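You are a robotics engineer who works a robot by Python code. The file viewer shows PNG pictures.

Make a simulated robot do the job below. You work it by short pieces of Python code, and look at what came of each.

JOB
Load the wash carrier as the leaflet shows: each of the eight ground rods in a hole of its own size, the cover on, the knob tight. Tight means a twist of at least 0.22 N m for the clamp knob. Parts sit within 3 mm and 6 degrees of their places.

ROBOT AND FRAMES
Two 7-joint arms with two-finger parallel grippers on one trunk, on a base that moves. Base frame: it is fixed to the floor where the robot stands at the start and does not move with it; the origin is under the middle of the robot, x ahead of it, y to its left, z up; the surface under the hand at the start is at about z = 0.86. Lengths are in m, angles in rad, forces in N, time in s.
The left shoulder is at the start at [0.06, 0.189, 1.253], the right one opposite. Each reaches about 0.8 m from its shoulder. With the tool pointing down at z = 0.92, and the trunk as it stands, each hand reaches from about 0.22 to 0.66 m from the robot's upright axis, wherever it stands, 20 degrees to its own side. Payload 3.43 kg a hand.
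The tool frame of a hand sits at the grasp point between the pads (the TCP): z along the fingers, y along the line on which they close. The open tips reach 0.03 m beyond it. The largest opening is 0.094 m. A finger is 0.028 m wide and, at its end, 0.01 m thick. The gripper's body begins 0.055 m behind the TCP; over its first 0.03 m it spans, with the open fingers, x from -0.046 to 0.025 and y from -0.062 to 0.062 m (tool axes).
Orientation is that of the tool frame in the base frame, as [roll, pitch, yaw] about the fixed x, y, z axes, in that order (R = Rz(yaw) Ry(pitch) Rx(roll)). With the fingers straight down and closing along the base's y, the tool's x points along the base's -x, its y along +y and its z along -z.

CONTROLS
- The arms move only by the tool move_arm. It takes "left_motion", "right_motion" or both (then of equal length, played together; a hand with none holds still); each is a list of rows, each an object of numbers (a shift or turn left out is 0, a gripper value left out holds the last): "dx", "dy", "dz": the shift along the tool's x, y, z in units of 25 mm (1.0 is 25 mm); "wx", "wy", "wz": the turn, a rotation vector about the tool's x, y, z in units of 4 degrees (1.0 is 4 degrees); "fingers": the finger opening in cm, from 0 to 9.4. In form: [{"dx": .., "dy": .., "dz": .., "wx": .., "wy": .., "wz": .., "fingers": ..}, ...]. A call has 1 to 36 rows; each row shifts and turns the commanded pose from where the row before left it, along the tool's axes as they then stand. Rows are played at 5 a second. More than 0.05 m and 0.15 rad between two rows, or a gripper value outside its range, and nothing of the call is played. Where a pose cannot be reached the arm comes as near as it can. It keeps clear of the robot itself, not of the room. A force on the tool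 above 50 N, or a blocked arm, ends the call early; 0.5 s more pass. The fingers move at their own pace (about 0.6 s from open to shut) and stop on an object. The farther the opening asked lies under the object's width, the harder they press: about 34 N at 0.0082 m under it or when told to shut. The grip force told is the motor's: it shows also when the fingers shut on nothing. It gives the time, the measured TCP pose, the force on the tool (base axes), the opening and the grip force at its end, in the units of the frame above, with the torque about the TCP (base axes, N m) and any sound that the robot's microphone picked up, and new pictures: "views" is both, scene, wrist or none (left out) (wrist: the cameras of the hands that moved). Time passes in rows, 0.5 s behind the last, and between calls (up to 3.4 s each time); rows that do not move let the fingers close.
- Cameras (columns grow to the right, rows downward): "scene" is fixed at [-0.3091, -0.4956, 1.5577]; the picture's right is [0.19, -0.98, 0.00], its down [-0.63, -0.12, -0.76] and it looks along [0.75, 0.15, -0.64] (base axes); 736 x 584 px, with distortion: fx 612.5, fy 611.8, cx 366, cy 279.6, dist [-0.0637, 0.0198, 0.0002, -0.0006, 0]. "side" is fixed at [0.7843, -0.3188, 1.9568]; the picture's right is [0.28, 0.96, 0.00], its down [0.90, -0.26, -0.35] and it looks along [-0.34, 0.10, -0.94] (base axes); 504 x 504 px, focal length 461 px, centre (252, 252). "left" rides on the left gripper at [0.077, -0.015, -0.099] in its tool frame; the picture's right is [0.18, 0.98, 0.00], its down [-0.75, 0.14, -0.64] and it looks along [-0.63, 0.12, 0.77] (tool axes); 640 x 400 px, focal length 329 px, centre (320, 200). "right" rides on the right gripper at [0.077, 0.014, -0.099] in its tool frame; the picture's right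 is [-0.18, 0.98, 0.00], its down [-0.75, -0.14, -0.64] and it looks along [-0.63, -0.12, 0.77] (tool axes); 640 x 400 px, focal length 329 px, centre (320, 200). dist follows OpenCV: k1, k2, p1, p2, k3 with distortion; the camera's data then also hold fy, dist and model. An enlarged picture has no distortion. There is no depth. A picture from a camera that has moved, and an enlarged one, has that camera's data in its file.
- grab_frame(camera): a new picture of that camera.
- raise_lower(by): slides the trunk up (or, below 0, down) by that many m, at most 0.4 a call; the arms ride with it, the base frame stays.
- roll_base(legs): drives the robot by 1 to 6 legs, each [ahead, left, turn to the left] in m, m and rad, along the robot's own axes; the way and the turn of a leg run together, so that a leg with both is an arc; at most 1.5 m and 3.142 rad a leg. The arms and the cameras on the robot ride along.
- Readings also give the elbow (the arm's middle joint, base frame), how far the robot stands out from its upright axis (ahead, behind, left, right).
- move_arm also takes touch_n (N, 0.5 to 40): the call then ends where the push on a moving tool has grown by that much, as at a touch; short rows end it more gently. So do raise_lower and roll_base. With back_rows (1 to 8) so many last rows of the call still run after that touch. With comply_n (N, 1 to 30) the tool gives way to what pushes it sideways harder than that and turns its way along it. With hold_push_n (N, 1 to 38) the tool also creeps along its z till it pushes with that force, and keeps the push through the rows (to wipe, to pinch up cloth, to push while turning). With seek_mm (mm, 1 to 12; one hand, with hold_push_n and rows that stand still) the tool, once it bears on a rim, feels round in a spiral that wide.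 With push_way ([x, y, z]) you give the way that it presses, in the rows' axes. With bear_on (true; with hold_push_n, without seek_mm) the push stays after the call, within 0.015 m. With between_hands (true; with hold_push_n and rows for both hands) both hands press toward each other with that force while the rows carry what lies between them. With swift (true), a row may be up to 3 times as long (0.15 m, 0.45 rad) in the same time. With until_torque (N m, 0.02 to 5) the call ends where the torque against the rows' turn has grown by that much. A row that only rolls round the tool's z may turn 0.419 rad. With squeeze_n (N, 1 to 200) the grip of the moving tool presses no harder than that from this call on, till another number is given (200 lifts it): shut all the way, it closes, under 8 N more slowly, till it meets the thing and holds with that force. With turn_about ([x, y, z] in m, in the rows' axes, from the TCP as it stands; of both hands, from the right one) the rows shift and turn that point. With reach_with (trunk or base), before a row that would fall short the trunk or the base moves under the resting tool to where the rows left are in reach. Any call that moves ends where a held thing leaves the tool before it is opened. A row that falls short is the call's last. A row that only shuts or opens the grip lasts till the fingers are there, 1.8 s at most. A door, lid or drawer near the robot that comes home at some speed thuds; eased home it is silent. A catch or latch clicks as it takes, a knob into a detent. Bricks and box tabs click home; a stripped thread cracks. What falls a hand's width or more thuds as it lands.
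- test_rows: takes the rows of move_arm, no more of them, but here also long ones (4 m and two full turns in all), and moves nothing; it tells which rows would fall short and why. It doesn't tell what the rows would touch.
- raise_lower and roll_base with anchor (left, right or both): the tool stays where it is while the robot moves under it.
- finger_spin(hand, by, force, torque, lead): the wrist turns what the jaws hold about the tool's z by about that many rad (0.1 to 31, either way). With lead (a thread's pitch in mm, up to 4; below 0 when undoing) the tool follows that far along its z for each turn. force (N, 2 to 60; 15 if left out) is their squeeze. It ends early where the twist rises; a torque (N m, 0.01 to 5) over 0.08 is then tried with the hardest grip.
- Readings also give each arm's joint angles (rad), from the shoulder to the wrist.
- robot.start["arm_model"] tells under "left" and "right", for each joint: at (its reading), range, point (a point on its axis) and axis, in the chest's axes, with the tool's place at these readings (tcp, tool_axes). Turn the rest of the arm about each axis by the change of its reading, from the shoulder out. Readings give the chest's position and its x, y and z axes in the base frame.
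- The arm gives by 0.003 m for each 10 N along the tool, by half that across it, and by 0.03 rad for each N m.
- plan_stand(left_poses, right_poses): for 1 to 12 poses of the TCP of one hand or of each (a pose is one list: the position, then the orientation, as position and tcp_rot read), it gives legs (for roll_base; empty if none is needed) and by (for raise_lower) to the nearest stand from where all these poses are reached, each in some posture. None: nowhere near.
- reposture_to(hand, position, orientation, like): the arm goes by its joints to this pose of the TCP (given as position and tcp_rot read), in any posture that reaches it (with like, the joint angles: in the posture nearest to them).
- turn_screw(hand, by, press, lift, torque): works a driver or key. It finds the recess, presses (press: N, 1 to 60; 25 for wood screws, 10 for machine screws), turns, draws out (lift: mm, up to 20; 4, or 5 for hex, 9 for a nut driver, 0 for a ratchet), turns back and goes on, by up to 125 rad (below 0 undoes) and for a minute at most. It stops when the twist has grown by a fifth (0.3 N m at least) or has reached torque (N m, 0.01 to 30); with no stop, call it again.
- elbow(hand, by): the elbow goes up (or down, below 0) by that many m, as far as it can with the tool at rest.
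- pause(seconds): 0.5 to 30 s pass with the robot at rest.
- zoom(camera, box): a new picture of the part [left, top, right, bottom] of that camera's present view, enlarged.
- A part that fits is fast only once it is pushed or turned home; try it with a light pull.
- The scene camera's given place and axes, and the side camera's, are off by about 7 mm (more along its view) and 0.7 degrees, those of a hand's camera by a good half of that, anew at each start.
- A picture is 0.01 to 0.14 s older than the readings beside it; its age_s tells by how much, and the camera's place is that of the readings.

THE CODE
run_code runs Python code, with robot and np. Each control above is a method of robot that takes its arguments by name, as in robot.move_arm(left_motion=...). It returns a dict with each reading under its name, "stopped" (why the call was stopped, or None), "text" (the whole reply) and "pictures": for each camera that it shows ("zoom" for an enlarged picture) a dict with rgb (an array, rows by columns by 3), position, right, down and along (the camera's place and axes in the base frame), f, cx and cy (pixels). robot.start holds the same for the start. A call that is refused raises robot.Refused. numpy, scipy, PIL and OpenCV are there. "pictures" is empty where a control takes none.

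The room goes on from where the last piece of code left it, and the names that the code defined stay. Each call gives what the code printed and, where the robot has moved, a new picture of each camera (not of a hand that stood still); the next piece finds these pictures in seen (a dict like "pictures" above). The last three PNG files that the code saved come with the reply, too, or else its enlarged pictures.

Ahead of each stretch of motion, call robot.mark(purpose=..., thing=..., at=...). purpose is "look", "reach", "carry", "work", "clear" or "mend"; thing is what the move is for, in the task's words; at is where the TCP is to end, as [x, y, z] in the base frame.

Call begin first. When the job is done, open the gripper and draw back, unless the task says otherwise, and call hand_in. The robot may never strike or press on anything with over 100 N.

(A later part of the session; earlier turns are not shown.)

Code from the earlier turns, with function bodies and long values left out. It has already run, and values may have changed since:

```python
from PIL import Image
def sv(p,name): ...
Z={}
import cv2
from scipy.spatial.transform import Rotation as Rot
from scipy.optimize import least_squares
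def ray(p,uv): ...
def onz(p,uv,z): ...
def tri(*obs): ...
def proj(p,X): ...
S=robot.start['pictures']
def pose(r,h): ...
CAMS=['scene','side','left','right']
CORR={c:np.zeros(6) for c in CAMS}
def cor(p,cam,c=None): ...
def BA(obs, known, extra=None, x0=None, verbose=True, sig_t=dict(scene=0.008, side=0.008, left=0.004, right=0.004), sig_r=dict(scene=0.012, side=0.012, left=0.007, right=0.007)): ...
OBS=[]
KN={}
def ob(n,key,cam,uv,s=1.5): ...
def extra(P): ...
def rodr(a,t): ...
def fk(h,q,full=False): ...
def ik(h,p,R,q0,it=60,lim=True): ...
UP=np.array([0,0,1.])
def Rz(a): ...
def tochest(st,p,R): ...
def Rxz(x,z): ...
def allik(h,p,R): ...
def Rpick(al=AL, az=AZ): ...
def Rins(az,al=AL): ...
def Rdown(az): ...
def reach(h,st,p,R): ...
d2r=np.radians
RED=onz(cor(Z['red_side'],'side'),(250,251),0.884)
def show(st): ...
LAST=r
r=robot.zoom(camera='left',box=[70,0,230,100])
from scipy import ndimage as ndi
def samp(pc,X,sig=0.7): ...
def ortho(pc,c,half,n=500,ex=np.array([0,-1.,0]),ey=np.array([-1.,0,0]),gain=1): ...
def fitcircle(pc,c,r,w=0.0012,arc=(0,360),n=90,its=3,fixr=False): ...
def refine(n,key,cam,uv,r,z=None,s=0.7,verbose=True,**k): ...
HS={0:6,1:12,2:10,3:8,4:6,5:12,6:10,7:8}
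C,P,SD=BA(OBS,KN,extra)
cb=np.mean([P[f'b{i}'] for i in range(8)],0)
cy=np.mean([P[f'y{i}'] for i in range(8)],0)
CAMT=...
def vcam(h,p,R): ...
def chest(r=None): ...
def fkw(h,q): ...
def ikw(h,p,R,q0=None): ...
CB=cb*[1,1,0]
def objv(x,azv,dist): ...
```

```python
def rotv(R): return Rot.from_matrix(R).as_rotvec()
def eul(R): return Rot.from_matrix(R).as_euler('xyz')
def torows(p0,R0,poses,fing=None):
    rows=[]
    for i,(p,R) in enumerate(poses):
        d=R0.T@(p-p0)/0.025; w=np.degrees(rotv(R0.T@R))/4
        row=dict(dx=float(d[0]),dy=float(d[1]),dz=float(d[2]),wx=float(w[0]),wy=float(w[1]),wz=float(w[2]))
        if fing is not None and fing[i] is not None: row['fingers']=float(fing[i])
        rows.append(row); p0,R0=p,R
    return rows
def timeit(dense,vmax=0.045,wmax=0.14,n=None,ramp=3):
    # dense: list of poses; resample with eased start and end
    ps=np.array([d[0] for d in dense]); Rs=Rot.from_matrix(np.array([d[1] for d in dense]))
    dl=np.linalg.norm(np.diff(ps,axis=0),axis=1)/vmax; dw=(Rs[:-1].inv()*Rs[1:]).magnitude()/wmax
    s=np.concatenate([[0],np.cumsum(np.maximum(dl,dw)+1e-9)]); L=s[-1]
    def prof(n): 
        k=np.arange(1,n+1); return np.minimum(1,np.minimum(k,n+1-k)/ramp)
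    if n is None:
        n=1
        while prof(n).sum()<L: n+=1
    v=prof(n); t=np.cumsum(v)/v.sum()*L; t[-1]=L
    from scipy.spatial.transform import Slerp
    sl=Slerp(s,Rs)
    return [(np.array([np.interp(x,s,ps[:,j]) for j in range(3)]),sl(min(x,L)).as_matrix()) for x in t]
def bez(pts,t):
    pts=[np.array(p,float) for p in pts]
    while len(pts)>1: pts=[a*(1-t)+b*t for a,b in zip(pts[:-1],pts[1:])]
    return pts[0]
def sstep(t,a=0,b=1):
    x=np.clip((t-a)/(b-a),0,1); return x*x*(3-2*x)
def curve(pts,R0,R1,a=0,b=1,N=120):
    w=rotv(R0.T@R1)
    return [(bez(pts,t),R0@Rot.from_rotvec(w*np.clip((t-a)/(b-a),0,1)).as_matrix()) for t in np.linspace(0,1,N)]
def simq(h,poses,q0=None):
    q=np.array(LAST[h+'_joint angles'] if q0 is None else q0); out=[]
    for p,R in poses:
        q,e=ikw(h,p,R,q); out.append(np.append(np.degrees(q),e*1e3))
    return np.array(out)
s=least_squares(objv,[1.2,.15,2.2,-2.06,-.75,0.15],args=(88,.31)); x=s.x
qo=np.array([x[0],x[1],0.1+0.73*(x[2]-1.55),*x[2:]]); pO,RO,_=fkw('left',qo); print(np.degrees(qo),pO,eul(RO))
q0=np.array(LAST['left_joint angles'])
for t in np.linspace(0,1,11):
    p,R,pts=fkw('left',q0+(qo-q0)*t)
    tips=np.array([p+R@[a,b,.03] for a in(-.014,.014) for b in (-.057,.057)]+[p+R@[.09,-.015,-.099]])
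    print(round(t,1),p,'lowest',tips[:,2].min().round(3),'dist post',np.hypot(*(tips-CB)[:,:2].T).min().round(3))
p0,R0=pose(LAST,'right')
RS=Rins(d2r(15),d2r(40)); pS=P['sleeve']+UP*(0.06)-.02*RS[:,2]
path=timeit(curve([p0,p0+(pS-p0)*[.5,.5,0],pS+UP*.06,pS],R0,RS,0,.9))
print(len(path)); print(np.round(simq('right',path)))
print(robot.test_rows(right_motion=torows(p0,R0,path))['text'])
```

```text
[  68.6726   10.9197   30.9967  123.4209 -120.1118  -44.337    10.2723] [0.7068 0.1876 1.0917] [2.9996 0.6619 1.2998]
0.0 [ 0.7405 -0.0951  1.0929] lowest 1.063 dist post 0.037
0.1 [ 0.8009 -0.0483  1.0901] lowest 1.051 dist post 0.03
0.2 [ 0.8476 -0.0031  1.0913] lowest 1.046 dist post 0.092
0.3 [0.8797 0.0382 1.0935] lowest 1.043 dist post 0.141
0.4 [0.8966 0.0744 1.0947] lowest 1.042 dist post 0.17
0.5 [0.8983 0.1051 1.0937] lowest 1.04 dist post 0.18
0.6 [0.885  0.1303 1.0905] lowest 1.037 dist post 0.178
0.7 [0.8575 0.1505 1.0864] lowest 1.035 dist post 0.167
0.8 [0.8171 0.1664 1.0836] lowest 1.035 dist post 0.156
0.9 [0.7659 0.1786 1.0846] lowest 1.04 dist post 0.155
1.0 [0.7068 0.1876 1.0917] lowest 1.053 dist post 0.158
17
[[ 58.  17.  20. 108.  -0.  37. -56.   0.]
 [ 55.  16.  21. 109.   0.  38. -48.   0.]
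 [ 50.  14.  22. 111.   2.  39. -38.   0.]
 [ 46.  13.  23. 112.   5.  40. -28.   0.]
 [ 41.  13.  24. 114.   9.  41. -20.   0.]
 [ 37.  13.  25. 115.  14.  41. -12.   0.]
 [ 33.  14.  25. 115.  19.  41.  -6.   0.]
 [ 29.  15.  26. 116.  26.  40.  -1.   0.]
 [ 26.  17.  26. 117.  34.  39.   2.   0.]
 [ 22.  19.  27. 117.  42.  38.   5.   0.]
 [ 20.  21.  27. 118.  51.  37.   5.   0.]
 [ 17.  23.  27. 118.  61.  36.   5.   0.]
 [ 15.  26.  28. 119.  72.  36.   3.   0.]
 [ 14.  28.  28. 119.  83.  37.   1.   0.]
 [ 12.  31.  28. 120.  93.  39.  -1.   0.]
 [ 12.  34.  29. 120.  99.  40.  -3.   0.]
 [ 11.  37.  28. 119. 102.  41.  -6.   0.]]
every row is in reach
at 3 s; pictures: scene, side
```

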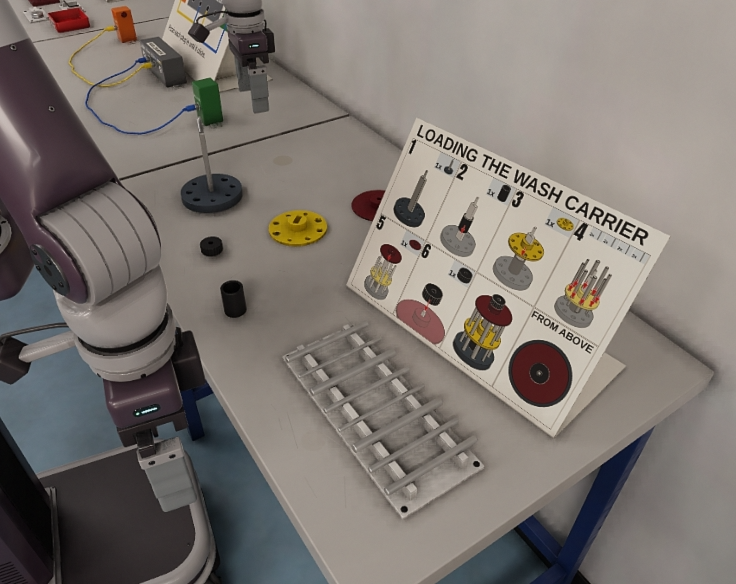

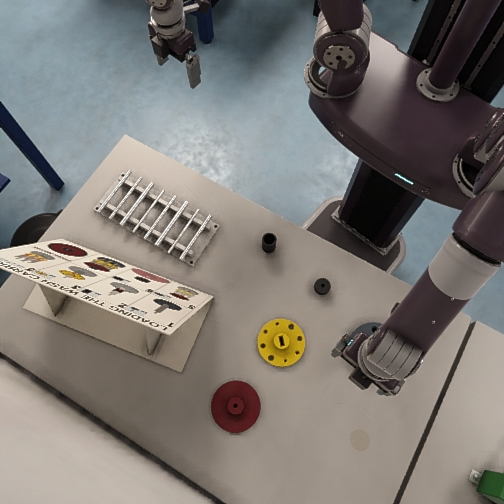

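```python
def objv(x,azv,dist):
    q=np.array([x[0],x[1],0.1+0.73*(x[2]-1.55),*x[2:]])
    p,R,pts=fkw('left',q); vc=vcam('left',p,R)
    a=proj(vc,CB+UP*0.88); b=proj(vc,CB+UP*1.05); d=vc['position']-CB
    return [(a[0]-322)/40,(a[1]-40)/6,(b[0]-322)/15,max(0,b[1]-205)/4,(np.degrees(np.arctan2(d[1],d[0]))-azv)/4,(np.hypot(d[0],d[1])-dist)/.01,max(0,q[5]-0.80)/.02,max(0,-q[6]-d2r(150))/.02,(vc['position'][2]-1.12)/.04]
for azv in (80,88):
    s=least_squares(objv,[1.2,.15,2.2,1.08,.75,-2.7],args=(azv,.30)); x=s.x
    qo=np.array([x[0],x[1],0.1+0.73*(x[2]-1.55),*x[2:]]); pO,RO,pts=fkw('left',qo); vc=vcam('left',pO,RO)
    print(round(s.cost,1),np.round(np.degrees(qo)),pO,'cam',vc['position'],'W',pts[5],'tilt',round(np.degrees(np.arccos(-RO[2,2]))),proj(vc,CB+UP*0.88),proj(vc,CB+UP*1.05))
pl,Rl=pose(LAST,'left')
pathL=timeit(curve([pl,pl+[.03,.04,.04],pO+[.03,-.08,.04],pO],Rl,RO))
print(len(pathL)); print(np.round(simq('left',pathL)))
for p,R in pathL:
    tips=np.array([p+R@[a,b,.03] for a in(-.014,.014) for b in (-.057,.057)]+[p+R@[.09,-.015,-.099]]); print(tips[:,2].min().round(3),np.hypot(*(tips-CB)[:,:2].T).min().round(3),end='; ')
print(robot.test_rows(left_motion=torows(pl,Rl,pathL))['text'])
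```

```text
0.7 [  61.   11.   27.  118.   47.   46. -150.] [0.7274 0.1736 1.1106] cam [0.742  0.2927 1.15  ] W [0.7512 0.2846 1.2813] tilt 34 [327.4472  41.5227] [316.2009 187.2675]
0.2 [  64.   10.   29.  121.   51.   46. -150.] [0.7076 0.1785 1.1023] cam [0.7103 0.2999 1.1372] W [0.7302 0.2977 1.2676] tilt 36 [341.446   40.2789] [318.6519 189.0931]
10
[[   6.   38.    6.   90.    1.   44.   -9.    0.]
 [   9.   34.    9.   93.    4.   41.  -17.    0.]
 [  14.   26.   13.   99.   11.   35.  -33.    0.]
 [  20.   18.   18.  105.   22.   32.  -53.    0.]
 [  27.   12.   22.  111.   34.   31.  -76.    0.]
 [  35.    8.   25.  115.   44.   33.  -98.    0.]
 [  45.    6.   27.  118.   50.   37. -118.    0.]
 [  55.    6.   29.  121.   52.   41. -135.    0.]
 [  61.    8.   29.  121.   52.   44. -145.    0.]
 [  64.   10.   29.  121.   51.   46. -150.    0.]]
1.066 0.028; 1.074 0.008; 1.082 0.044; 1.088 0.023; 1.09 0.009; 1.09 0.039; 1.086 0.082; 1.079 0.125; 1.072 0.147; 1.068 0.153; every row is in reach
at 3 s; pictures: scene, side
```

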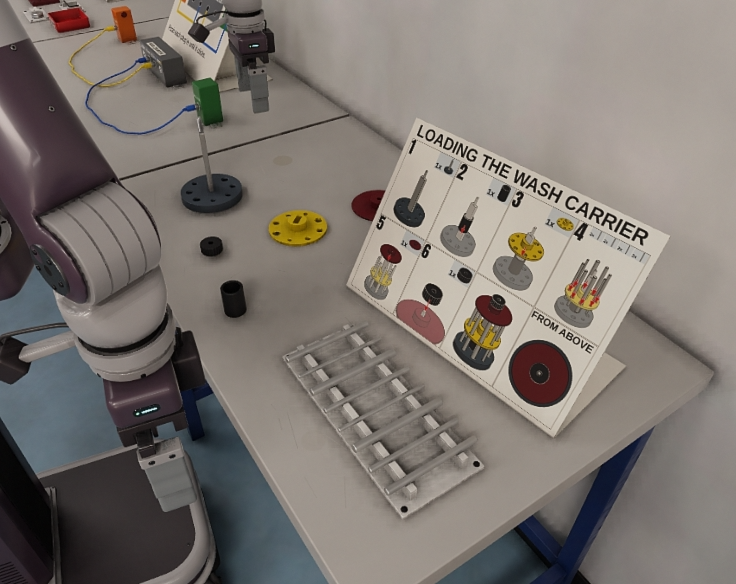

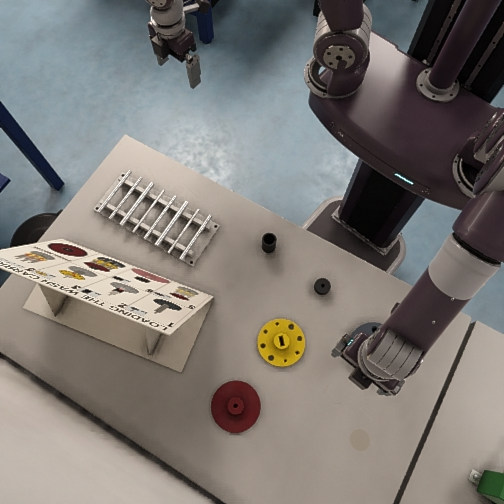

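```python
LOG=[]
def brief(r,hs=('right',)):
    print('t',r['time_s'],'stopped:',r['stopped'])
    for h in hs:
        print(h,'p',r[h+'_position'],'rot',r[h+'_tcp_rot'],'F',r[h+'_contact_force'],'T',r[h+'_wrist_torque'],'gap',r[h+'_finger_gap'],'grip',r[h+'_grip_force'],'q',np.round(np.degrees(r[h+'_joint angles'])))
    known=('time_s','left_','right_','trunk','robot x','stands','chest')
    for l in r['text'].split('\n'):
        if not l.startswith(known) and l.strip(): print('  |',l)
def err(r,h,p,R):
    pm,Rm=pose(r,h); print(h,'pos err mm',np.round((pm-p)*1e3,1),'rot err deg',np.round(np.degrees(rotv(Rm@R.T)),2))
pathL=timeit(curve([pl,pl+[.03,.04,.04],pO+[.03,-.08,.04],pO],Rl,RO),n=len(path))
robot.mark(purpose='reach',thing='sleeve',at=pS.tolist())
r=robot.move_arm(right_motion=torows(p0,R0,path,[None]*8+[6.0]*(len(path)-8)),left_motion=torows(pl,Rl,pathL)); LAST=r
brief(r,('right','left')); err(r,'right',pS,RS); err(r,'left',pO,RO); print(r['chest position'])
CMD={'right':(pS,RS),'left':(pO,RO)}
```

```text
t 7.6 stopped: None
right p [0.3704, -0.1586, 0.9855] rot [3.135, -0.694, 0.273] F [0.4, 0.3, 0.3] T [0.0, -0.02, 0.0] gap 0.0597 grip 0.1 q [ 11.  25.  47. 108.  97.  40.   1.]
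left p [0.7091, 0.1828, 1.1017] rot [-3.095, 0.634, 1.463] F [0.1, -0.5, 0.0] T [0.01, 0.02, -0.01] gap 0.0941 grip 0.0 q [  65.    5.   36.  117.   50.   47. -148.]
  | left joints allow a turn about the tool's z of: [0.524, -5.585]
  | right joints allow a turn about the tool's z of: [3.142, -3.491]
right pos err mm [-0.5  4.4 -1.4] rot err deg [-0.34  0.15  0.4 ]
left pos err mm [ 1.5  4.3 -0.6] rot err deg [-0.13 -0.02 -0.03]
[0.2655, 0.2053, 1.2525]
at 8 s; pictures: scene, right, left, side
```

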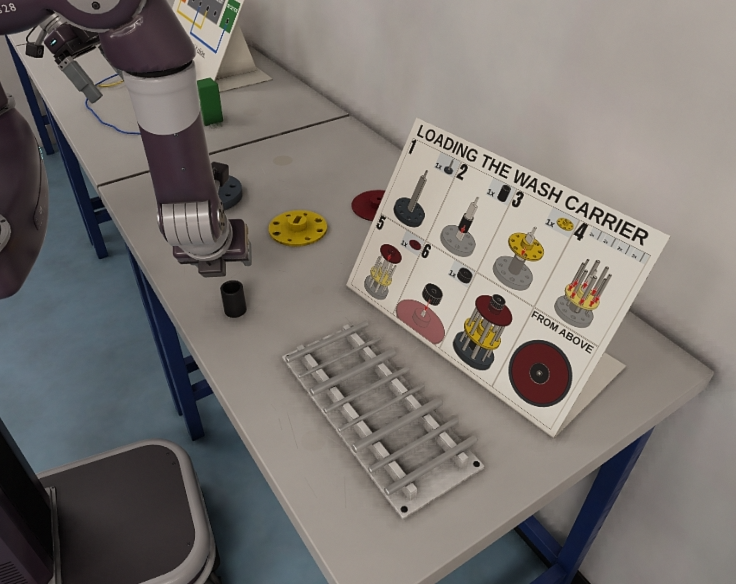

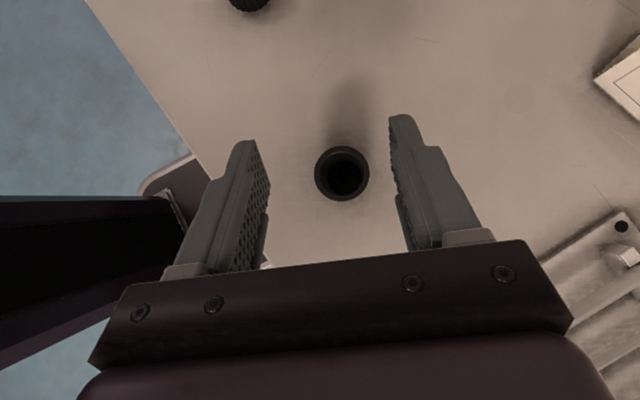

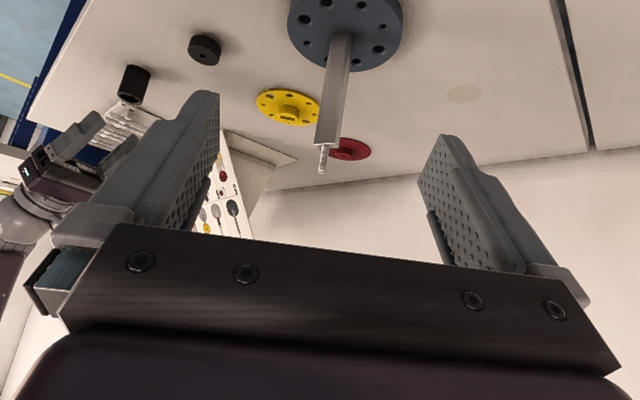

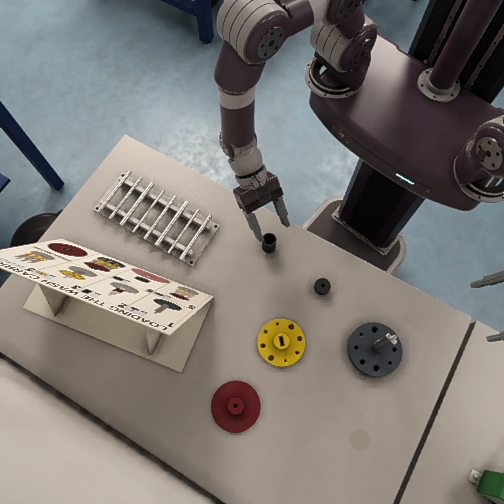

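```python
print({k:v for k,v in seen['right'].items() if k!='rgb'})
for h in ('right','left'):
    p,R=pose(LAST,h); print(h,'reading',p,'FK',fkw(h,np.array(LAST[h+'_joint angles']))[0],'cam from reading',vcam(h,p,R)['position'],'cam seen',seen[h]['position'])
def zm(key,cam,box):
    Z[key]=robot.zoom(camera=cam,box=[float(b) for b in box])['pictures']['zoom']; return Z[key]
def zat(key,cam,X,w):
    p=robot.grab_frame(camera=cam)['pictures'][cam]; H,W=p['rgb'].shape[:2]; h=w*H/W
    u,v=proj(cor(p,cam),X); l=np.clip(u-w/2,0,W-w); t=np.clip(v-h/2,0,H-h)
    return zm(key,cam,[int(l),int(t),int(l+w),int(t+h)])
zm('sl_R2','right',[262,125,422,225]); sv(Z['sl_R2'],'a.png'); print(Z['sl_R2']['position'])
zm('car_L2','left',[190,0,480,182]); sv(Z['car_L2'],'b.png'); print(Z['car_L2']['position'])
zm('rk_R2','right',[480,180,640,280]); sv(Z['rk_R2'],'c.png')
r=robot.pause(seconds=0.5); print(r['text'])
print(proj(cor(Z['sl_R2'],'right'),P['sleeve']),proj(cor(Z['rk_R2'],'right'),P['s0']))
for n in P:
    if n[0] in 'by' or n in('stud','knob'): print(n,proj(cor(Z['car_L2'],'left'),P[n]))
```

```text
{'position': array([ 0.3703, -0.1746,  1.1116]), 'right': array([ 0.1252, -0.9856, -0.1132]), 'down': array([-0.9918, -0.127 ,  0.0092]), 'along': array([-0.0235,  0.1111, -0.9935]), 'f': 328.6, 'cx': 320.0, 'cy': 200.0, 'age_s': 0.044}
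right reading [ 0.3704 -0.1586  0.9855] FK [ 0.3702 -0.1584  0.9868] cam from reading [ 0.37   -0.1726  1.1109] cam seen [ 0.3703 -0.1746  1.1116]
left reading [0.7091 0.1828 1.1017] FK [0.7086 0.1829 1.1032] cam from reading [0.7118 0.3042 1.1363] cam seen [0.7118 0.3043 1.1373]
[ 0.3703 -0.1746  1.1116]
[0.7118 0.3043 1.1373]
time_s: 8.1
left_position: [0.7091, 0.183, 1.1015]
left_tcp_rot: [-3.095, 0.634, 1.463]
left_contact_force: [0.4, -0.9, 0.7]
left_mean force: [0.31, -0.05, 0.08]
left_wrist_torque: [-0.01, 0.0, -0.02]
left_finger_gap: 0.0941
left_grip_force: 0.0
left_joint angles: [1.134, 0.096, 0.63, 2.039, 0.866, 0.829, -2.59]
left_elbow: [0.602, 0.2827, 1.5098]
right_position: [0.3703, -0.1585, 0.9857]
right_tcp_rot: [3.135, -0.694, 0.273]
right_contact_force: [-0.6, -0.5, 0.6]
right_mean force: [-0.15, -0.2, 0.43]
right_wrist_torque: [0.05, -0.04, -0.02]
right_finger_gap: 0.0597
right_grip_force: 0.0
right_joint angles: [0.192, 0.431, 0.819, 1.88, 1.688, 0.695, 0.012]
right_elbow: [0.2262, -0.1578, 1.4148]
trunk travel left (down, up): [-0.825, 0.165]
robot x, y, heading: [0.2652, 0.2032, -0.988]
stands out: [0.411, 0.242, 0.499, 0.297]
chest position: [0.2656, 0.2053, 1.2525]
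chest axes: [[0.5525, -0.8335, -0.0009], [0.8335, 0.5525, -0.0005], [0.0009, -0.0004, 1.0]]
[297.3704 196.5073] [ -0.7519 549.5191]
b0 [259.9184  99.5678]
b1 [253.9023  49.5149]
b2 [302.6805  12.4305]
b3 [378.5812  19.2958]
b4 [425.6785  65.2215]
b5 [416.5779 114.9583]
b6 [367.2459 140.5999]
b7 [306.1933 134.3487]
knob [ 29.5952 125.1766]
stud [290.7644 383.0767]
y0 [162.6193 231.292 ]
y1 [177.6184 212.9942]
y2 [220.3448 211.8891]
y3 [262.0448 229.5369]
y4 [275.4658 253.1005]
y5 [256.5448 268.2457]
y6 [218.2857 268.2493]
y7 [180.6328 253.7258]
yhub [215.8673 260.3637]
at 8 s; pictures: scene, side, a.png, b.png, c.png
```

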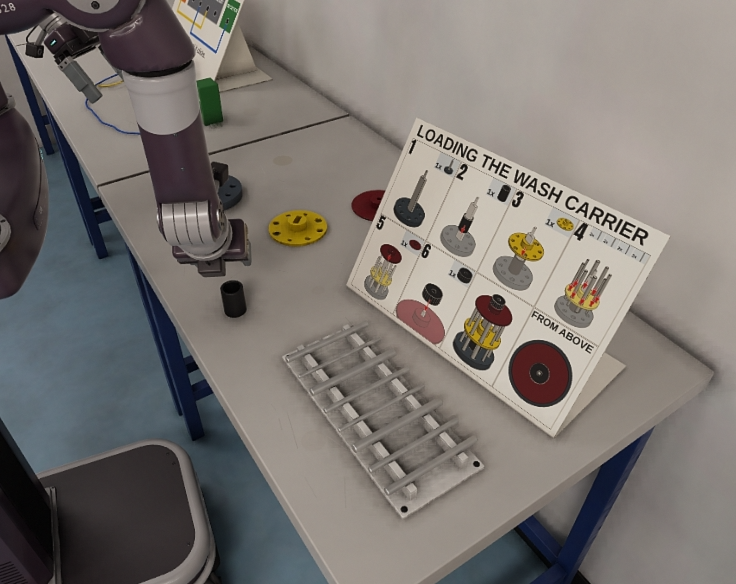

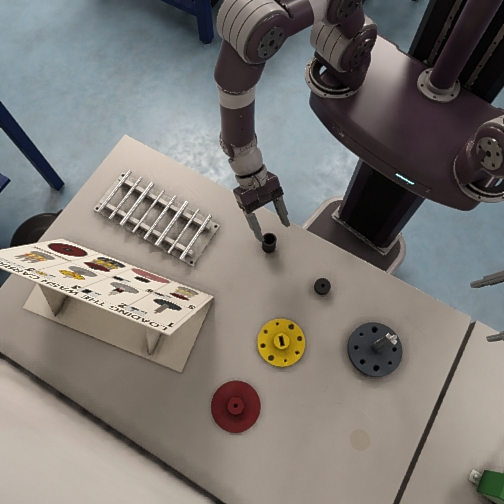

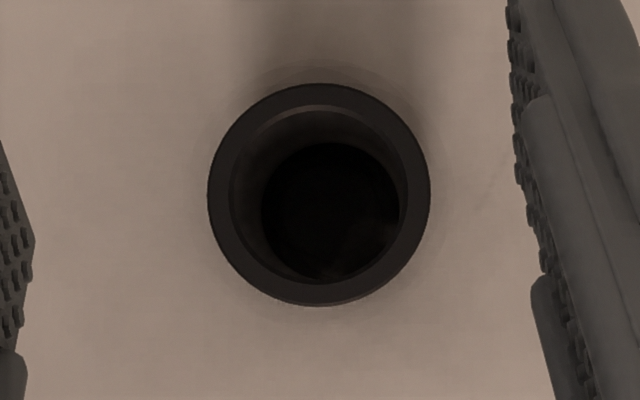

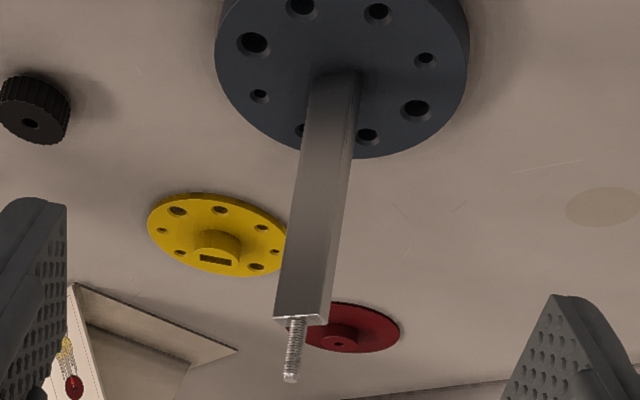

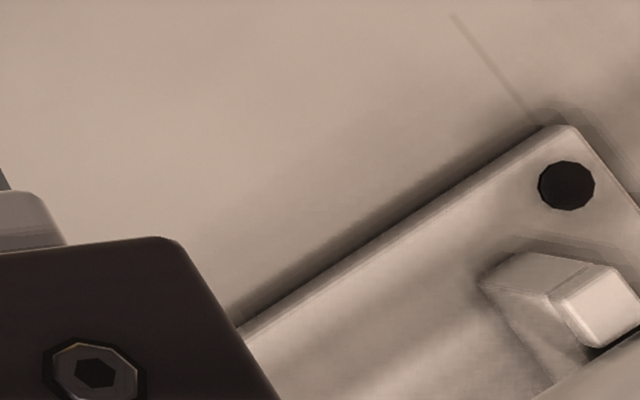

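```python
def camT(pic,p,R):
    Rc=np.array([pic['right'],pic['down'],pic['along']]).T
    return R.T@(pic['position']-p)*1e3,R.T@Rc
for nm,pic,pr in [('R0',S['right'],pose(robot.start,'right')),('R0z',Z['rack_R0'],pose(robot.start,'right')),('R2',Z['sl_R2'],pose(LAST,'right')),('R2p',Z['sl_R2'],pose(r,'right')),
   ('L0',S['left'],pose(robot.start,'left')),('L0z',Z['base_L0'],pose(robot.start,'left')),('L1',Z['yel_L1'],(pl,Rl)),('L2',Z['car_L2'],pose(LAST,'left'))]:
    t,Rc=camT(pic,*pr); print(nm,t,Rc.T.ravel())
for h in ('right','left'):
    for k in range(2):
        g=robot.grab_frame(camera=h); print(h,g['pictures'][h]['position'],g['pictures'][h]['along'])
print(g['text'])
for rr in (robot.start,LAST,r):
    c,Rc=chest(rr)
    for h in ('right','left'):
        p,R=fk(h,np.array(rr[h+'_joint angles'])); pm,Rm=pose(rr,h); print(h,(c+Rc@p-pm)*1e3,np.degrees(rotv(Rc@R@Rm.T)))
LAST=r
```

```text
R0 [ 75.3909  12.5009 -98.1049] [-0.1842  0.9829 -0.0003 -0.7543 -0.1416 -0.6411 -0.6301 -0.1179  0.7675]
R0z [ 75.3909  12.5009 -98.1049] [-0.1842  0.9829 -0.0003 -0.7543 -0.1416 -0.6411 -0.6301 -0.1179  0.7675]
R2 [ 77.2656  16.0378 -99.6496] [-0.184   0.9829  0.0006 -0.7546 -0.1409 -0.6408 -0.6298 -0.1184  0.7676]
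R2p [ 77.191   16.1597 -99.4507] [-0.184   0.9829  0.0006 -0.7546 -0.1409 -0.6408 -0.6298 -0.1184  0.7676]
L0 [ 77.1082 -13.5968 -98.9218] [ 0.184   0.9829  0.0018 -0.7537  0.1422 -0.6418 -0.6311  0.1168  0.767 ]
L0z [ 77.1082 -13.5968 -98.9218] [ 0.184   0.9829  0.0018 -0.7537  0.1422 -0.6418 -0.6311  0.1168  0.767 ]
L1 [ 79.2471 -13.6265 -98.5845] [ 0.1817  0.9834 -0.0014 -0.7539  0.1384 -0.6421 -0.6312  0.1177  0.7666]
L2 [ 76.4656 -15.0529 -99.8164] [ 0.184   0.9829 -0.0001 -0.7527  0.1408 -0.6431 -0.6321  0.1185  0.7657]
right [ 0.3702 -0.1745  1.1118] [-0.0235  0.1111 -0.9935]
right [ 0.3702 -0.1745  1.1118] [-0.0235  0.1111 -0.9935]
left [0.7119 0.3044 1.1371] [-0.0217 -0.9689 -0.2463]
left [0.7119 0.3044 1.1371] [-0.0217 -0.9689 -0.2463]
taken
right [ 0.3239 -0.9557  2.0642] [-0.1705 -0.0998  0.0229]
left [-1.4906  1.0012  1.3111] [-0.0896  0.0204 -0.0397]
right [-0.1934  0.1601  1.2677] [-0.0238 -0.0895  0.0989]
left [-0.514   0.0894  1.5133] [-0.1219 -0.0557 -0.0349]
right [-0.5392 -0.1131  1.5426] [ 0.044  -0.0706 -0.1037]
left [-0.7102 -0.1628  1.238 ] [-0.1544 -0.0093 -0.127 ]
at 8 s; pictures: none, as the robot has not moved
```

```python
zm('fa_R2','right',[185,125,313,205]); zm('fb_R2','right',[355,105,483,185])
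TN={'right':(np.array([.0768,.0143,-.099]),np.array([[-.184,.9829,0],[-.7544,-.1412,-.641],[-.63,-.118,.7676]]).T),'left':(np.array([.0768,-.0143,-.099]),np.array([[.184,.9829,0],[-.7544,.1412,-.641],[-.63,.118,.7676]]).T)}
def intool(pic,h):
    q=dict(pic); t,Rc=TN[h]; q['position']=t; q['right'],q['down'],q['along']=Rc.T; return q
ims=[]
for k,s in (('fa_R2',-1),('fb_R2',1)):
    im=(255*(Z[k]['rgb']/255)**0.55).astype(np.uint8).copy(); pc=intool(Z[k],'right'); g=0.0597/2
    for a,b in [((.014,g,.03),(-.014,g,.03)),((.014,g,.03),(.014,g,-.02)),((.014,g,.03),(.014,g+.01,.03)),((.014,g+.01,.03),(.014,g+.01,0)),((.014,g+.015,0),(.014,g+.01,0)),((-.014,g,.03),(-.014,g,-.02))]:
        A,B=[tuple(np.round(proj(pc,np.array(x)*[1,s,1])).astype(int).tolist()) for x in (a,b)]; cv2.line(im,A,B,(255,0,0),1)
    ims.append(im)
Image.fromarray(np.hstack(ims)).resize((1920,600),Image.LANCZOS).save('a.png')
```

```text
at 8 s; pictures: a.png
```

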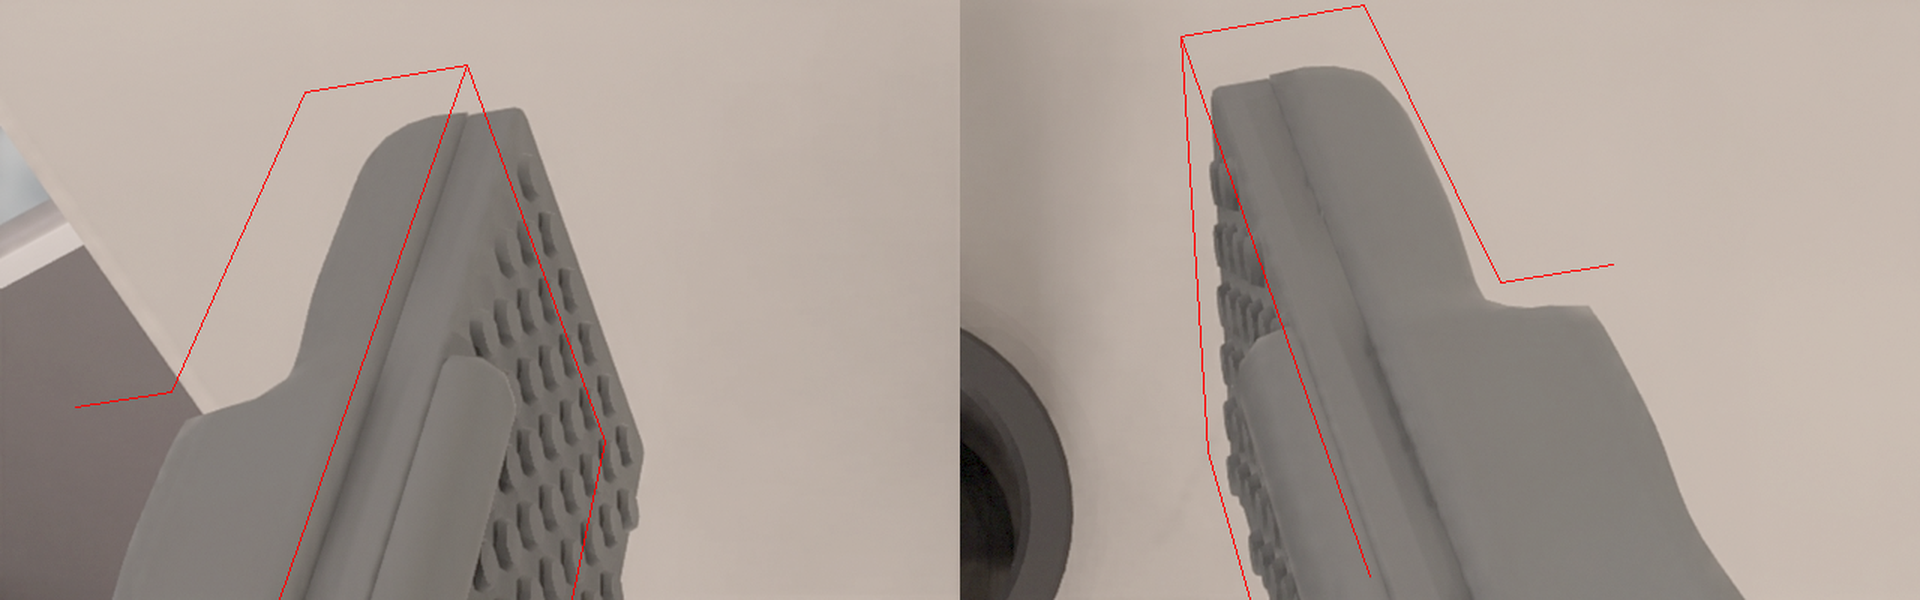

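```python
def toolpose(pic,h):
    t,Rc=TN[h]; Rw=np.array([pic['right'],pic['down'],pic['along']],float).T
    u,s,vt=np.linalg.svd(Rw@Rc.T); R=u@vt; return np.array(pic['position'])-R@t,R
STATE={}   # picture id -> state name
def skey(pic,cam): return cam+str(np.round(np.array(pic['position'])*200).astype(int))+str(np.round(np.array(pic['along'])*50).astype(int))
TOBS=[]  # (name,pic,hand,uv,sigma,side,halfgap or None)
TP={}    # name -> prior xyz, sigma
DEL={}
def cor(p,cam,c=None,d=None):
    c=CORR[cam] if c is None else c
    R=np.array([p['right'],p['down'],p['along']],float).T
    if '_R' not in p:
        u,s,vt=np.linalg.svd(R); p['_R']=u@vt
    R=p['_R']; pos=np.array(p['position'])+R@c[:3]; R2=R@rv(c[3:])
    if d is None and cam in('left','right') and not p.get('tool'): d=DEL.get(skey(p,cam))
    if d is not None: pos=pos+d[:3]; R2=rv(d[3:])@R2
    q={k:v for k,v in p.items() if k!='_R'}; q['position']=pos; q['right'],q['down'],q['along']=R2.T
    return q
def rv(w):
    t=np.sqrt(w@w); return np.eye(3) if t<1e-12 else rodr(w/t,t)
def intool(pic,h):
    q={k:v for k,v in pic.items() if k!='_R'}; t,Rc=TN[h]; q['position']=t; q['right'],q['down'],q['along']=Rc.T; q['tool']=True; return q
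def BA2(verbose=True,st=dict(scene=.008,side=.008,left=.003,right=.003),sr=dict(scene=.012,side=.012,left=.007,right=.007)):
    names=sorted({o[0] for o in OBS}); idx={n:i for i,n in enumerate(names)}
    tn=sorted({o[0] for o in TOBS}); tdx={n:i for i,n in enumerate(tn)}
    sts=sorted({skey(o[1],o[2]) for o in OBS if o[2] in('left','right')}); sdx={n:i for i,n in enumerate(sts)}
    P0=[]
    for n in names:
        if n in P: P0.append(P[n]); continue
        if n in KN: P0.append(KN[n][0]); continue
        oo=[(cor(o[1],o[2]),o[3]) for o in OBS if o[0]==n]; P0.append(tri(*oo)[0] if len(oo)>1 else onz(*oo[0],0.88))
    x=np.concatenate([np.concatenate([CORR[c] for c in CAMS]),np.ravel(P0),np.ravel([TP[n][0] for n in tn]),np.ravel([DEL.get(s,np.zeros(6)) for s in sts])])
    a=24;b=a+3*len(names);c_=b+3*len(tn)
    G={}
    for o in OBS: G.setdefault(id(o[1]),[]).append(o)
    G=[(g[0][1],g[0][2],np.array([idx[o[0]] for o in g]),np.array([o[3] for o in g]),np.array([o[4] for o in g])[:,None],sdx.get(skey(g[0][1],g[0][2])),[o[0] for o in g]) for g in G.values()]
    H={}
    for o in TOBS: H.setdefault(id(o[1]),[]).append(o)
    H=[(intool(g[0][1],g[0][2]),g[0][2],np.array([tdx[o[0]] for o in g]),np.array([o[3] for o in g],float),np.array([o[4] for o in g])[:,None],np.array([o[5] for o in g]),np.array([o[6] for o in g]),[o[0] for o in g]) for g in H.values()]
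    kn=[n for n in KN if n in idx]; ki=[idx[n] for n in kn]; kx=np.array([KN[n][0] for n in kn]); ks=np.array([KN[n][1] for n in kn])[:,None]
    tx=np.array([TP[n][0] for n in tn]); ts=np.array([TP[n][1] for n in tn])
    sc=np.concatenate([[st[c]]*3+[sr[c]]*3 for c in CAMS])
    def f(x):
        C={c:x[6*i:6*i+6] for i,c in enumerate(CAMS)}; PP=x[a:b].reshape(-1,3); T=x[b:c_].reshape(-1,3); D=x[c_:].reshape(-1,6)
        r=[((proj(cor(p,c,C[c],D[k] if k is not None else None),PP[ii])-uv)/s).ravel() for p,c,ii,uv,s,k,_ in G]
        for p,c,ii,uv,s,sd,hg,_ in H:
            X=T[ii].copy(); X[:,1]=sd*(X[:,1]+hg); r.append(((proj(cor(p,c,C[c]),X)-uv)/s).ravel())
        r+=[x[:24]/sc,((PP[ki]-kx)/ks).ravel(),((T-tx)/ts).ravel(),(D/[.0011,.0011,.0011,.0012,.0012,.0012]).ravel(),np.array(extra(dict(zip(names,PP))))]
        return np.concatenate(r)
    s=least_squares(f,x,loss='soft_l1',f_scale=2,x_scale=0.01,max_nfev=15); x=s.x
    sd=np.sqrt(np.diag(np.linalg.inv(s.jac.T@s.jac)))
    for i,c in enumerate(CAMS):
        CORR[c]=x[6*i:6*i+6]
        if verbose: print(c,np.round(CORR[c]*1e3,1),'sd',np.round(sd[6*i:6*i+6]*1e3,1))
    for n in names: P[n]=x[a:b].reshape(-1,3)[idx[n]]; SD[n]=sd[a:b].reshape(-1,3)[idx[n]]
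    for k in sts: DEL[k]=x[c_:].reshape(-1,6)[sdx[k]]
    lab=[(n,g[1]) for g in G for n in g[-1]]+[(n,g[1]) for g in H for n in g[-1]]
    rr=s.fun[:2*len(lab)].reshape(-1,2)
    if verbose:
        print('rms',np.sqrt((rr**2).mean()).round(2),[(l,np.round(e,1)) for l,e in zip(lab,rr) if np.linalg.norm(e)>2.5])
        for k in sts: print(k,np.round(DEL[k]*1e3,1))
        print({n:np.round(x[b:c_].reshape(-1,3)[tdx[n]]*1e3,1) for n in tn})
    return x
TP.update(ta=((.012,.0013,.0295),(.002,.001,.001)),tb=((.012,.0045,.03),(.002,.002,.001)),tc=((.013,.015,.0),(.0015,.001,.002)),td=((.013,.010,.0),(.0015,.001,.002)),
          s1=((.025,.02,-.06),(.003,.01,.01)),s2=((.025,.038,-.06),(.003,.01,.01)))
g=0.0597/2
for n,l,rr_ in [('ta',(518,108),(1213,90)),('tb',(467,113),(1270,75)),('tc',(188,420),(1589,307)),('td',(292,375),(1484,298))]:
    s_=2 if n!='td' else 5
    TOBS.append((n,Z['fa_R2'],'right',np.array(l)/1.5,s_,-1,g)); TOBS.append((n,Z['fb_R2'],'right',(np.array(rr_)-[960,0])/1.5,s_,1,g))
for n,uv in [('ta',(317,219)),('tc',(434,278))]: TOBS.append((n,Z['rack_R0'],'right',uv,1.5,1,.047))
TOBS.append(('ta',S['right'],'right',(219,145),1,-1,.047))
for n,uv,sd_ in [('s2',(141,311.5),-1),('s1',(214,304.5),-1),('s1',(413,284),1),('s2',(503.5,274),1)]: TOBS.append((n,S['right'],'right',uv,.7,sd_,0))
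for n,uv,sd_ in [('s2',(141,261),-1),('s1',(246,273.5),-1),('s1',(473,300),1),('s2',(555.5,310),1)]: TOBS.append((n,S['left'],'left',uv,.7,sd_,0))
for n,uv,sd_ in [('ta',(66,205),-1),('ta',(553,294),1)]: TOBS.append((n,Z['car_L2'],'left',uv,1.5,sd_,.047))
for n,uv in [('ta',(439,7)),('tc',(314,60))]: TOBS.append((n,Z['base_L0'],'left',uv,2,-1,.047))
for n,uv in dict(b0=(259,95),b1=(253,44),b3=(378,13),b4=(426,60),b5=(416,109),b6=(367,136)).items(): refine(n,'car_L2','left',uv,HS[int(n[1])]/2e3+.0023,w=.0008)
for n,uv in dict(y0=(162,230),y1=(177,211),y2=(220,210),y3=(262,228),y5=(256,267)).items(): ob(n,'car_L2','left',uv,1)
ob('stud','car_L2','left',(290,380),1.5); ob('knob','car_L2','left',(30,123),1.5)
refine('sleeve','sl_R2','right',(319,192),.018,arc=(-100,100))
ob('s2','rk_R2','right',(566,186),2); ob('s2','rack_side','side',(365,423),1)
for n in KN: KN[n]=(KN[n][0],.003)
ex0=extra
def extra(P):
    r=ex0(P); r+=[(P['s2'][2]-P['s1'][2])/.0005]
    for k in 'by':
        c=np.mean([P[f'{k}{i}'] for i in range(8)],0); r+=[(np.linalg.norm(P[f'{k}{i}']-c)-.044)/.0001 for i in range(8)]
    return r
import time; t=time.time(); BA2(); print(time.time()-t)
cb=np.mean([P[f'b{i}'] for i in range(8)],0); cy=np.mean([P[f'y{i}'] for i in range(8)],0); CB=cb*[1,1,0]
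print(cb,cy,P['yhub'],P['stud'],P['sleeve'],P['knob'],SD['sleeve'])
```

```text
b0 car_L2 r=5.14 e=0.09 [0.3 1.3] [-0.3  2.4]
b1 car_L2 r=8.23 e=0.08 [0.2 1.8] [-0.3  2.3]
b3 car_L2 r=6.23 e=0.06 [-0.3  1.8] [-0.7  2.3]
b4 car_L2 r=5.24 e=0.06 [-1.1  1. ] [-0.9  2.4]
b5 car_L2 r=8.20 e=0.06 [-0.1  2.1] [-0.8  2.7]
b6 car_L2 r=7.13 e=0.07 [-0.2  1.4] [-0.6  2.6]
sleeve sl_R2 r=17.73 e=0.02 [-1.7  2.5] [ 0.7 -3.1]
scene [-3.   3.2 14.8 -0.8 19.6  5.8] sd [2.  2.1 1.6 2.  1.9 1.7]
side [ 0.4 -3.3  3.2  1.1 -0.4  0.7] sd [3.1 3.1 1.4 2.8 2.7 1.6]
left [-4.1  3.8  1.2 -3.8  2.8 -6.4] sd [0.3 0.7 0.8 2.2 2.1 1.4]
right [-2.3 -0.  -8.2 -0.9  1.  -0.8] sd [0.3 0.8 0.9 3.1 2.2 1.3]
rms 0.4 []
left[ 88  43 238][ 32   6 -38] [-0.1  0.1 -0.1  0.   0.  -0. ]
left[137  -8 238][ 22 -23 -38] [ 0.   0.1  0.3 -0.2  0.   0.3]
left[142  61 227][ -1 -48 -12] [ 0.6 -0.5  1.1 -0.3 -0.2 -0. ]
right[ 33 -97 241][ 31  -6 -38] [-0.4  1.3  0.4  0.6  0.   0.1]
right[ 74 -35 222][ -1   6 -50] [-0.3  1.5  1.   0.1  0.   0.1]
{'s1': array([ 23.9,  21.5, -64.7]), 's2': array([ 23.8,  39.1, -64.7]), 'ta': array([12.8,  1.2, 29.9]), 'tb': array([12.9,  4.6, 30.3]), 'tc': array([12.9, 14.9,  0.6]), 'td': array([13.8,  9.6,  1.9])}
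2.1213483810424805
[0.7001 0.0008 0.8829] [ 0.6236 -0.2015  0.8683] [ 0.6237 -0.2015  0.8838] [0.7003 0.0008 1.04  ] [ 0.3832 -0.1599  0.9114] [ 0.5236 -0.0667  0.8844] [0.0006 0.0006 0.001 ]
at 8 s; pictures: none, as the robot has not moved
```

```python
def est(h,pic=None):
    pic=pic or robot.grab_frame(camera=h)['pictures'][h]
    p,R=toolpose(pic,h); d=DEL.get(skey(pic,h),np.zeros(6)); return p+d[:3],rv(d[3:])@R
def go(h,poses,p0,R0,fing=None,**k):
    global LAST
    r=robot.move_arm(**{h+'_motion':torows(p0,R0,poses,fing)},**k); LAST=r; brief(r,(h,)); return r
p0,R0=est('right'); print(p0,LAST['right_position'])
gS=P['sleeve']-UP*.010; pG=gS-.02*RS[:,2]; print(pG-p0)
path=timeit(curve([p0,pG+UP*.04,pG],R0,RS),vmax=.02,ramp=2)
robot.mark(purpose='reach',thing='sleeve',at=pG.tolist())
r=go('right',path+[path[-1]],p0,R0,[5.4]*len(path)+[0]); err(r,'right',pG,RS)
assert 0.030<r['right_finger_gap']<0.038
zm('sl_R3','right',[262,105,422,205]); sv(Z['sl_R3'],'a.png')
RP=Rins(d2r(26),d2r(40)); pH=CB+UP*(1.04+.012+.04)-.02*RP[:,2]
path=timeit(curve([pG,pG+UP*.14,pH+(pG-pH)*[.45,.45,0]+UP*.05,pH+(pG-pH)*[.1,.1,0]+UP*.025,pH],RS,RP,.15,1),vmax=.04)
print(len(path),np.round(simq('right',path))[[0,len(path)//2,-1]])
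print([np.round([np.hypot(*(p+.02*R[:,2]-CB)[:2]),(p+.02*R[:,2])[2]-.04],3).tolist() for p,R in path[-6:]])
t=robot.test_rows(right_motion=torows(pG,RS,path))['text']; print(t); assert 'every row' in t
robot.mark(purpose='carry',thing='sleeve',at=pH.tolist())
r=go('right',path,pG,RS); err(r,'right',pH,RP)
```

```text
[ 0.3705 -0.1586  0.9875] [0.3703, -0.1585, 0.9857]
[ 0.0004 -0.0046 -0.0707]
t 10.4 stopped: None
right p [0.3707, -0.1648, 0.9158] rot [-3.134, -0.7, 0.256] F [0.2, -0.1, 0.4] T [-0.02, 0.01, -0.01] gap 0.0343 grip 34.0 q [ 12.  37.  52.  95. 102.  41.  -6.]
  | right joints allow a turn about the tool's z of: [3.316, -3.316]
right pos err mm [-0.1 -1.6 -1. ] rot err deg [ 0.35 -0.02 -0.05]
14 [[ 11.  51.  25. 115. 109.  43. -16.   0.]
 [-21.  17.  25. 115.  95.  32.  37.   0.]
 [-41.  41.   8.  92.  75.  26.  72.   0.]]
[[0.15, 1.061], [0.112, 1.068], [0.074, 1.07], [0.036, 1.066], [0.011, 1.058], [0.0, 1.052]]
every row is in reach
t 13.8 stopped: None
right p [0.6881, -0.0085, 1.1088] rot [-3.136, -0.701, 0.448] F [-0.5, -0.3, -0.2] T [-0.03, -0.03, 0.01] gap 0.0343 grip 33.9 q [-41.  39.  11.  90.  75.  26.  73.]
  | right joints allow a turn about the tool's z of: [1.745, -4.887]
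right pos err mm [-0.5 -3.6  1.5] rot err deg [ 0.29 -0.04 -0.13]
at 14 s; pictures: scene, right, side, a.png
```

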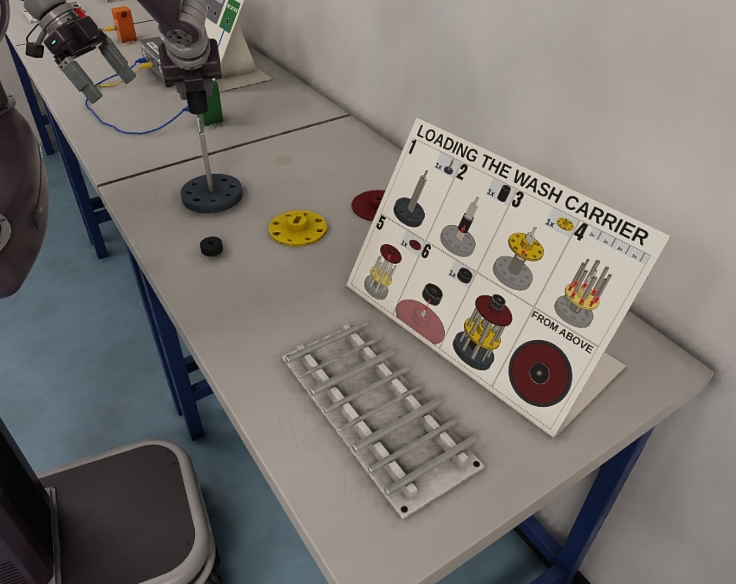

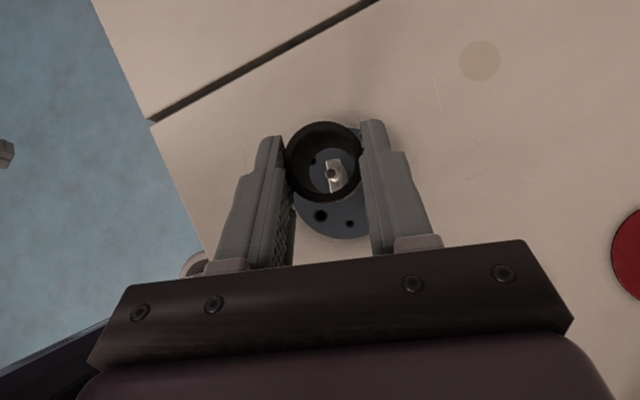

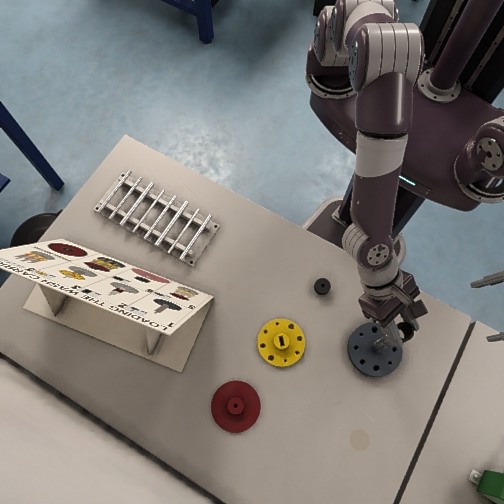

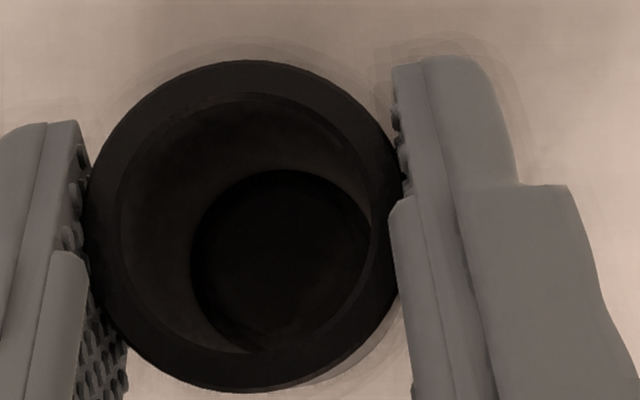

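```python
zm('sl_R4','right',[232,115,432,240]); sv(Z['sl_R4'],'a.png')
zat('sl_L4','left',CB+UP*1.05,160); sv(Z['sl_L4'],'b.png')
zm('sl_sc4','scene',[140,65,263,162]); sv(Z['sl_sc4'],'c.png')
pe,Re=est('right'); print(pe,pe-pH,np.degrees(rotv(Re@RP.T)))
pc=cor(Z['sl_R4'],'right')
for n in ['stud']+[f'b{i}' for i in range(8)]: print(n,proj(pc,P[n]))
```

```text
[ 0.6892 -0.0085  1.1103] [ 0.0007 -0.0037  0.003 ] [ 0.3174  0.1216 -0.2332]
stud [309.6209 181.9723]
b0 [373.2353 345.1325]
b1 [278.6118 321.2161]
b2 [228.6767 237.7523]
b3 [251.5065 143.6668]
b4 [334.2152  91.686 ]
b5 [430.5702 113.3467]
b6 [482.6475 197.7768]
b7 [458.4005 294.5522]
at 14 s; pictures: a.png, b.png, c.png
```

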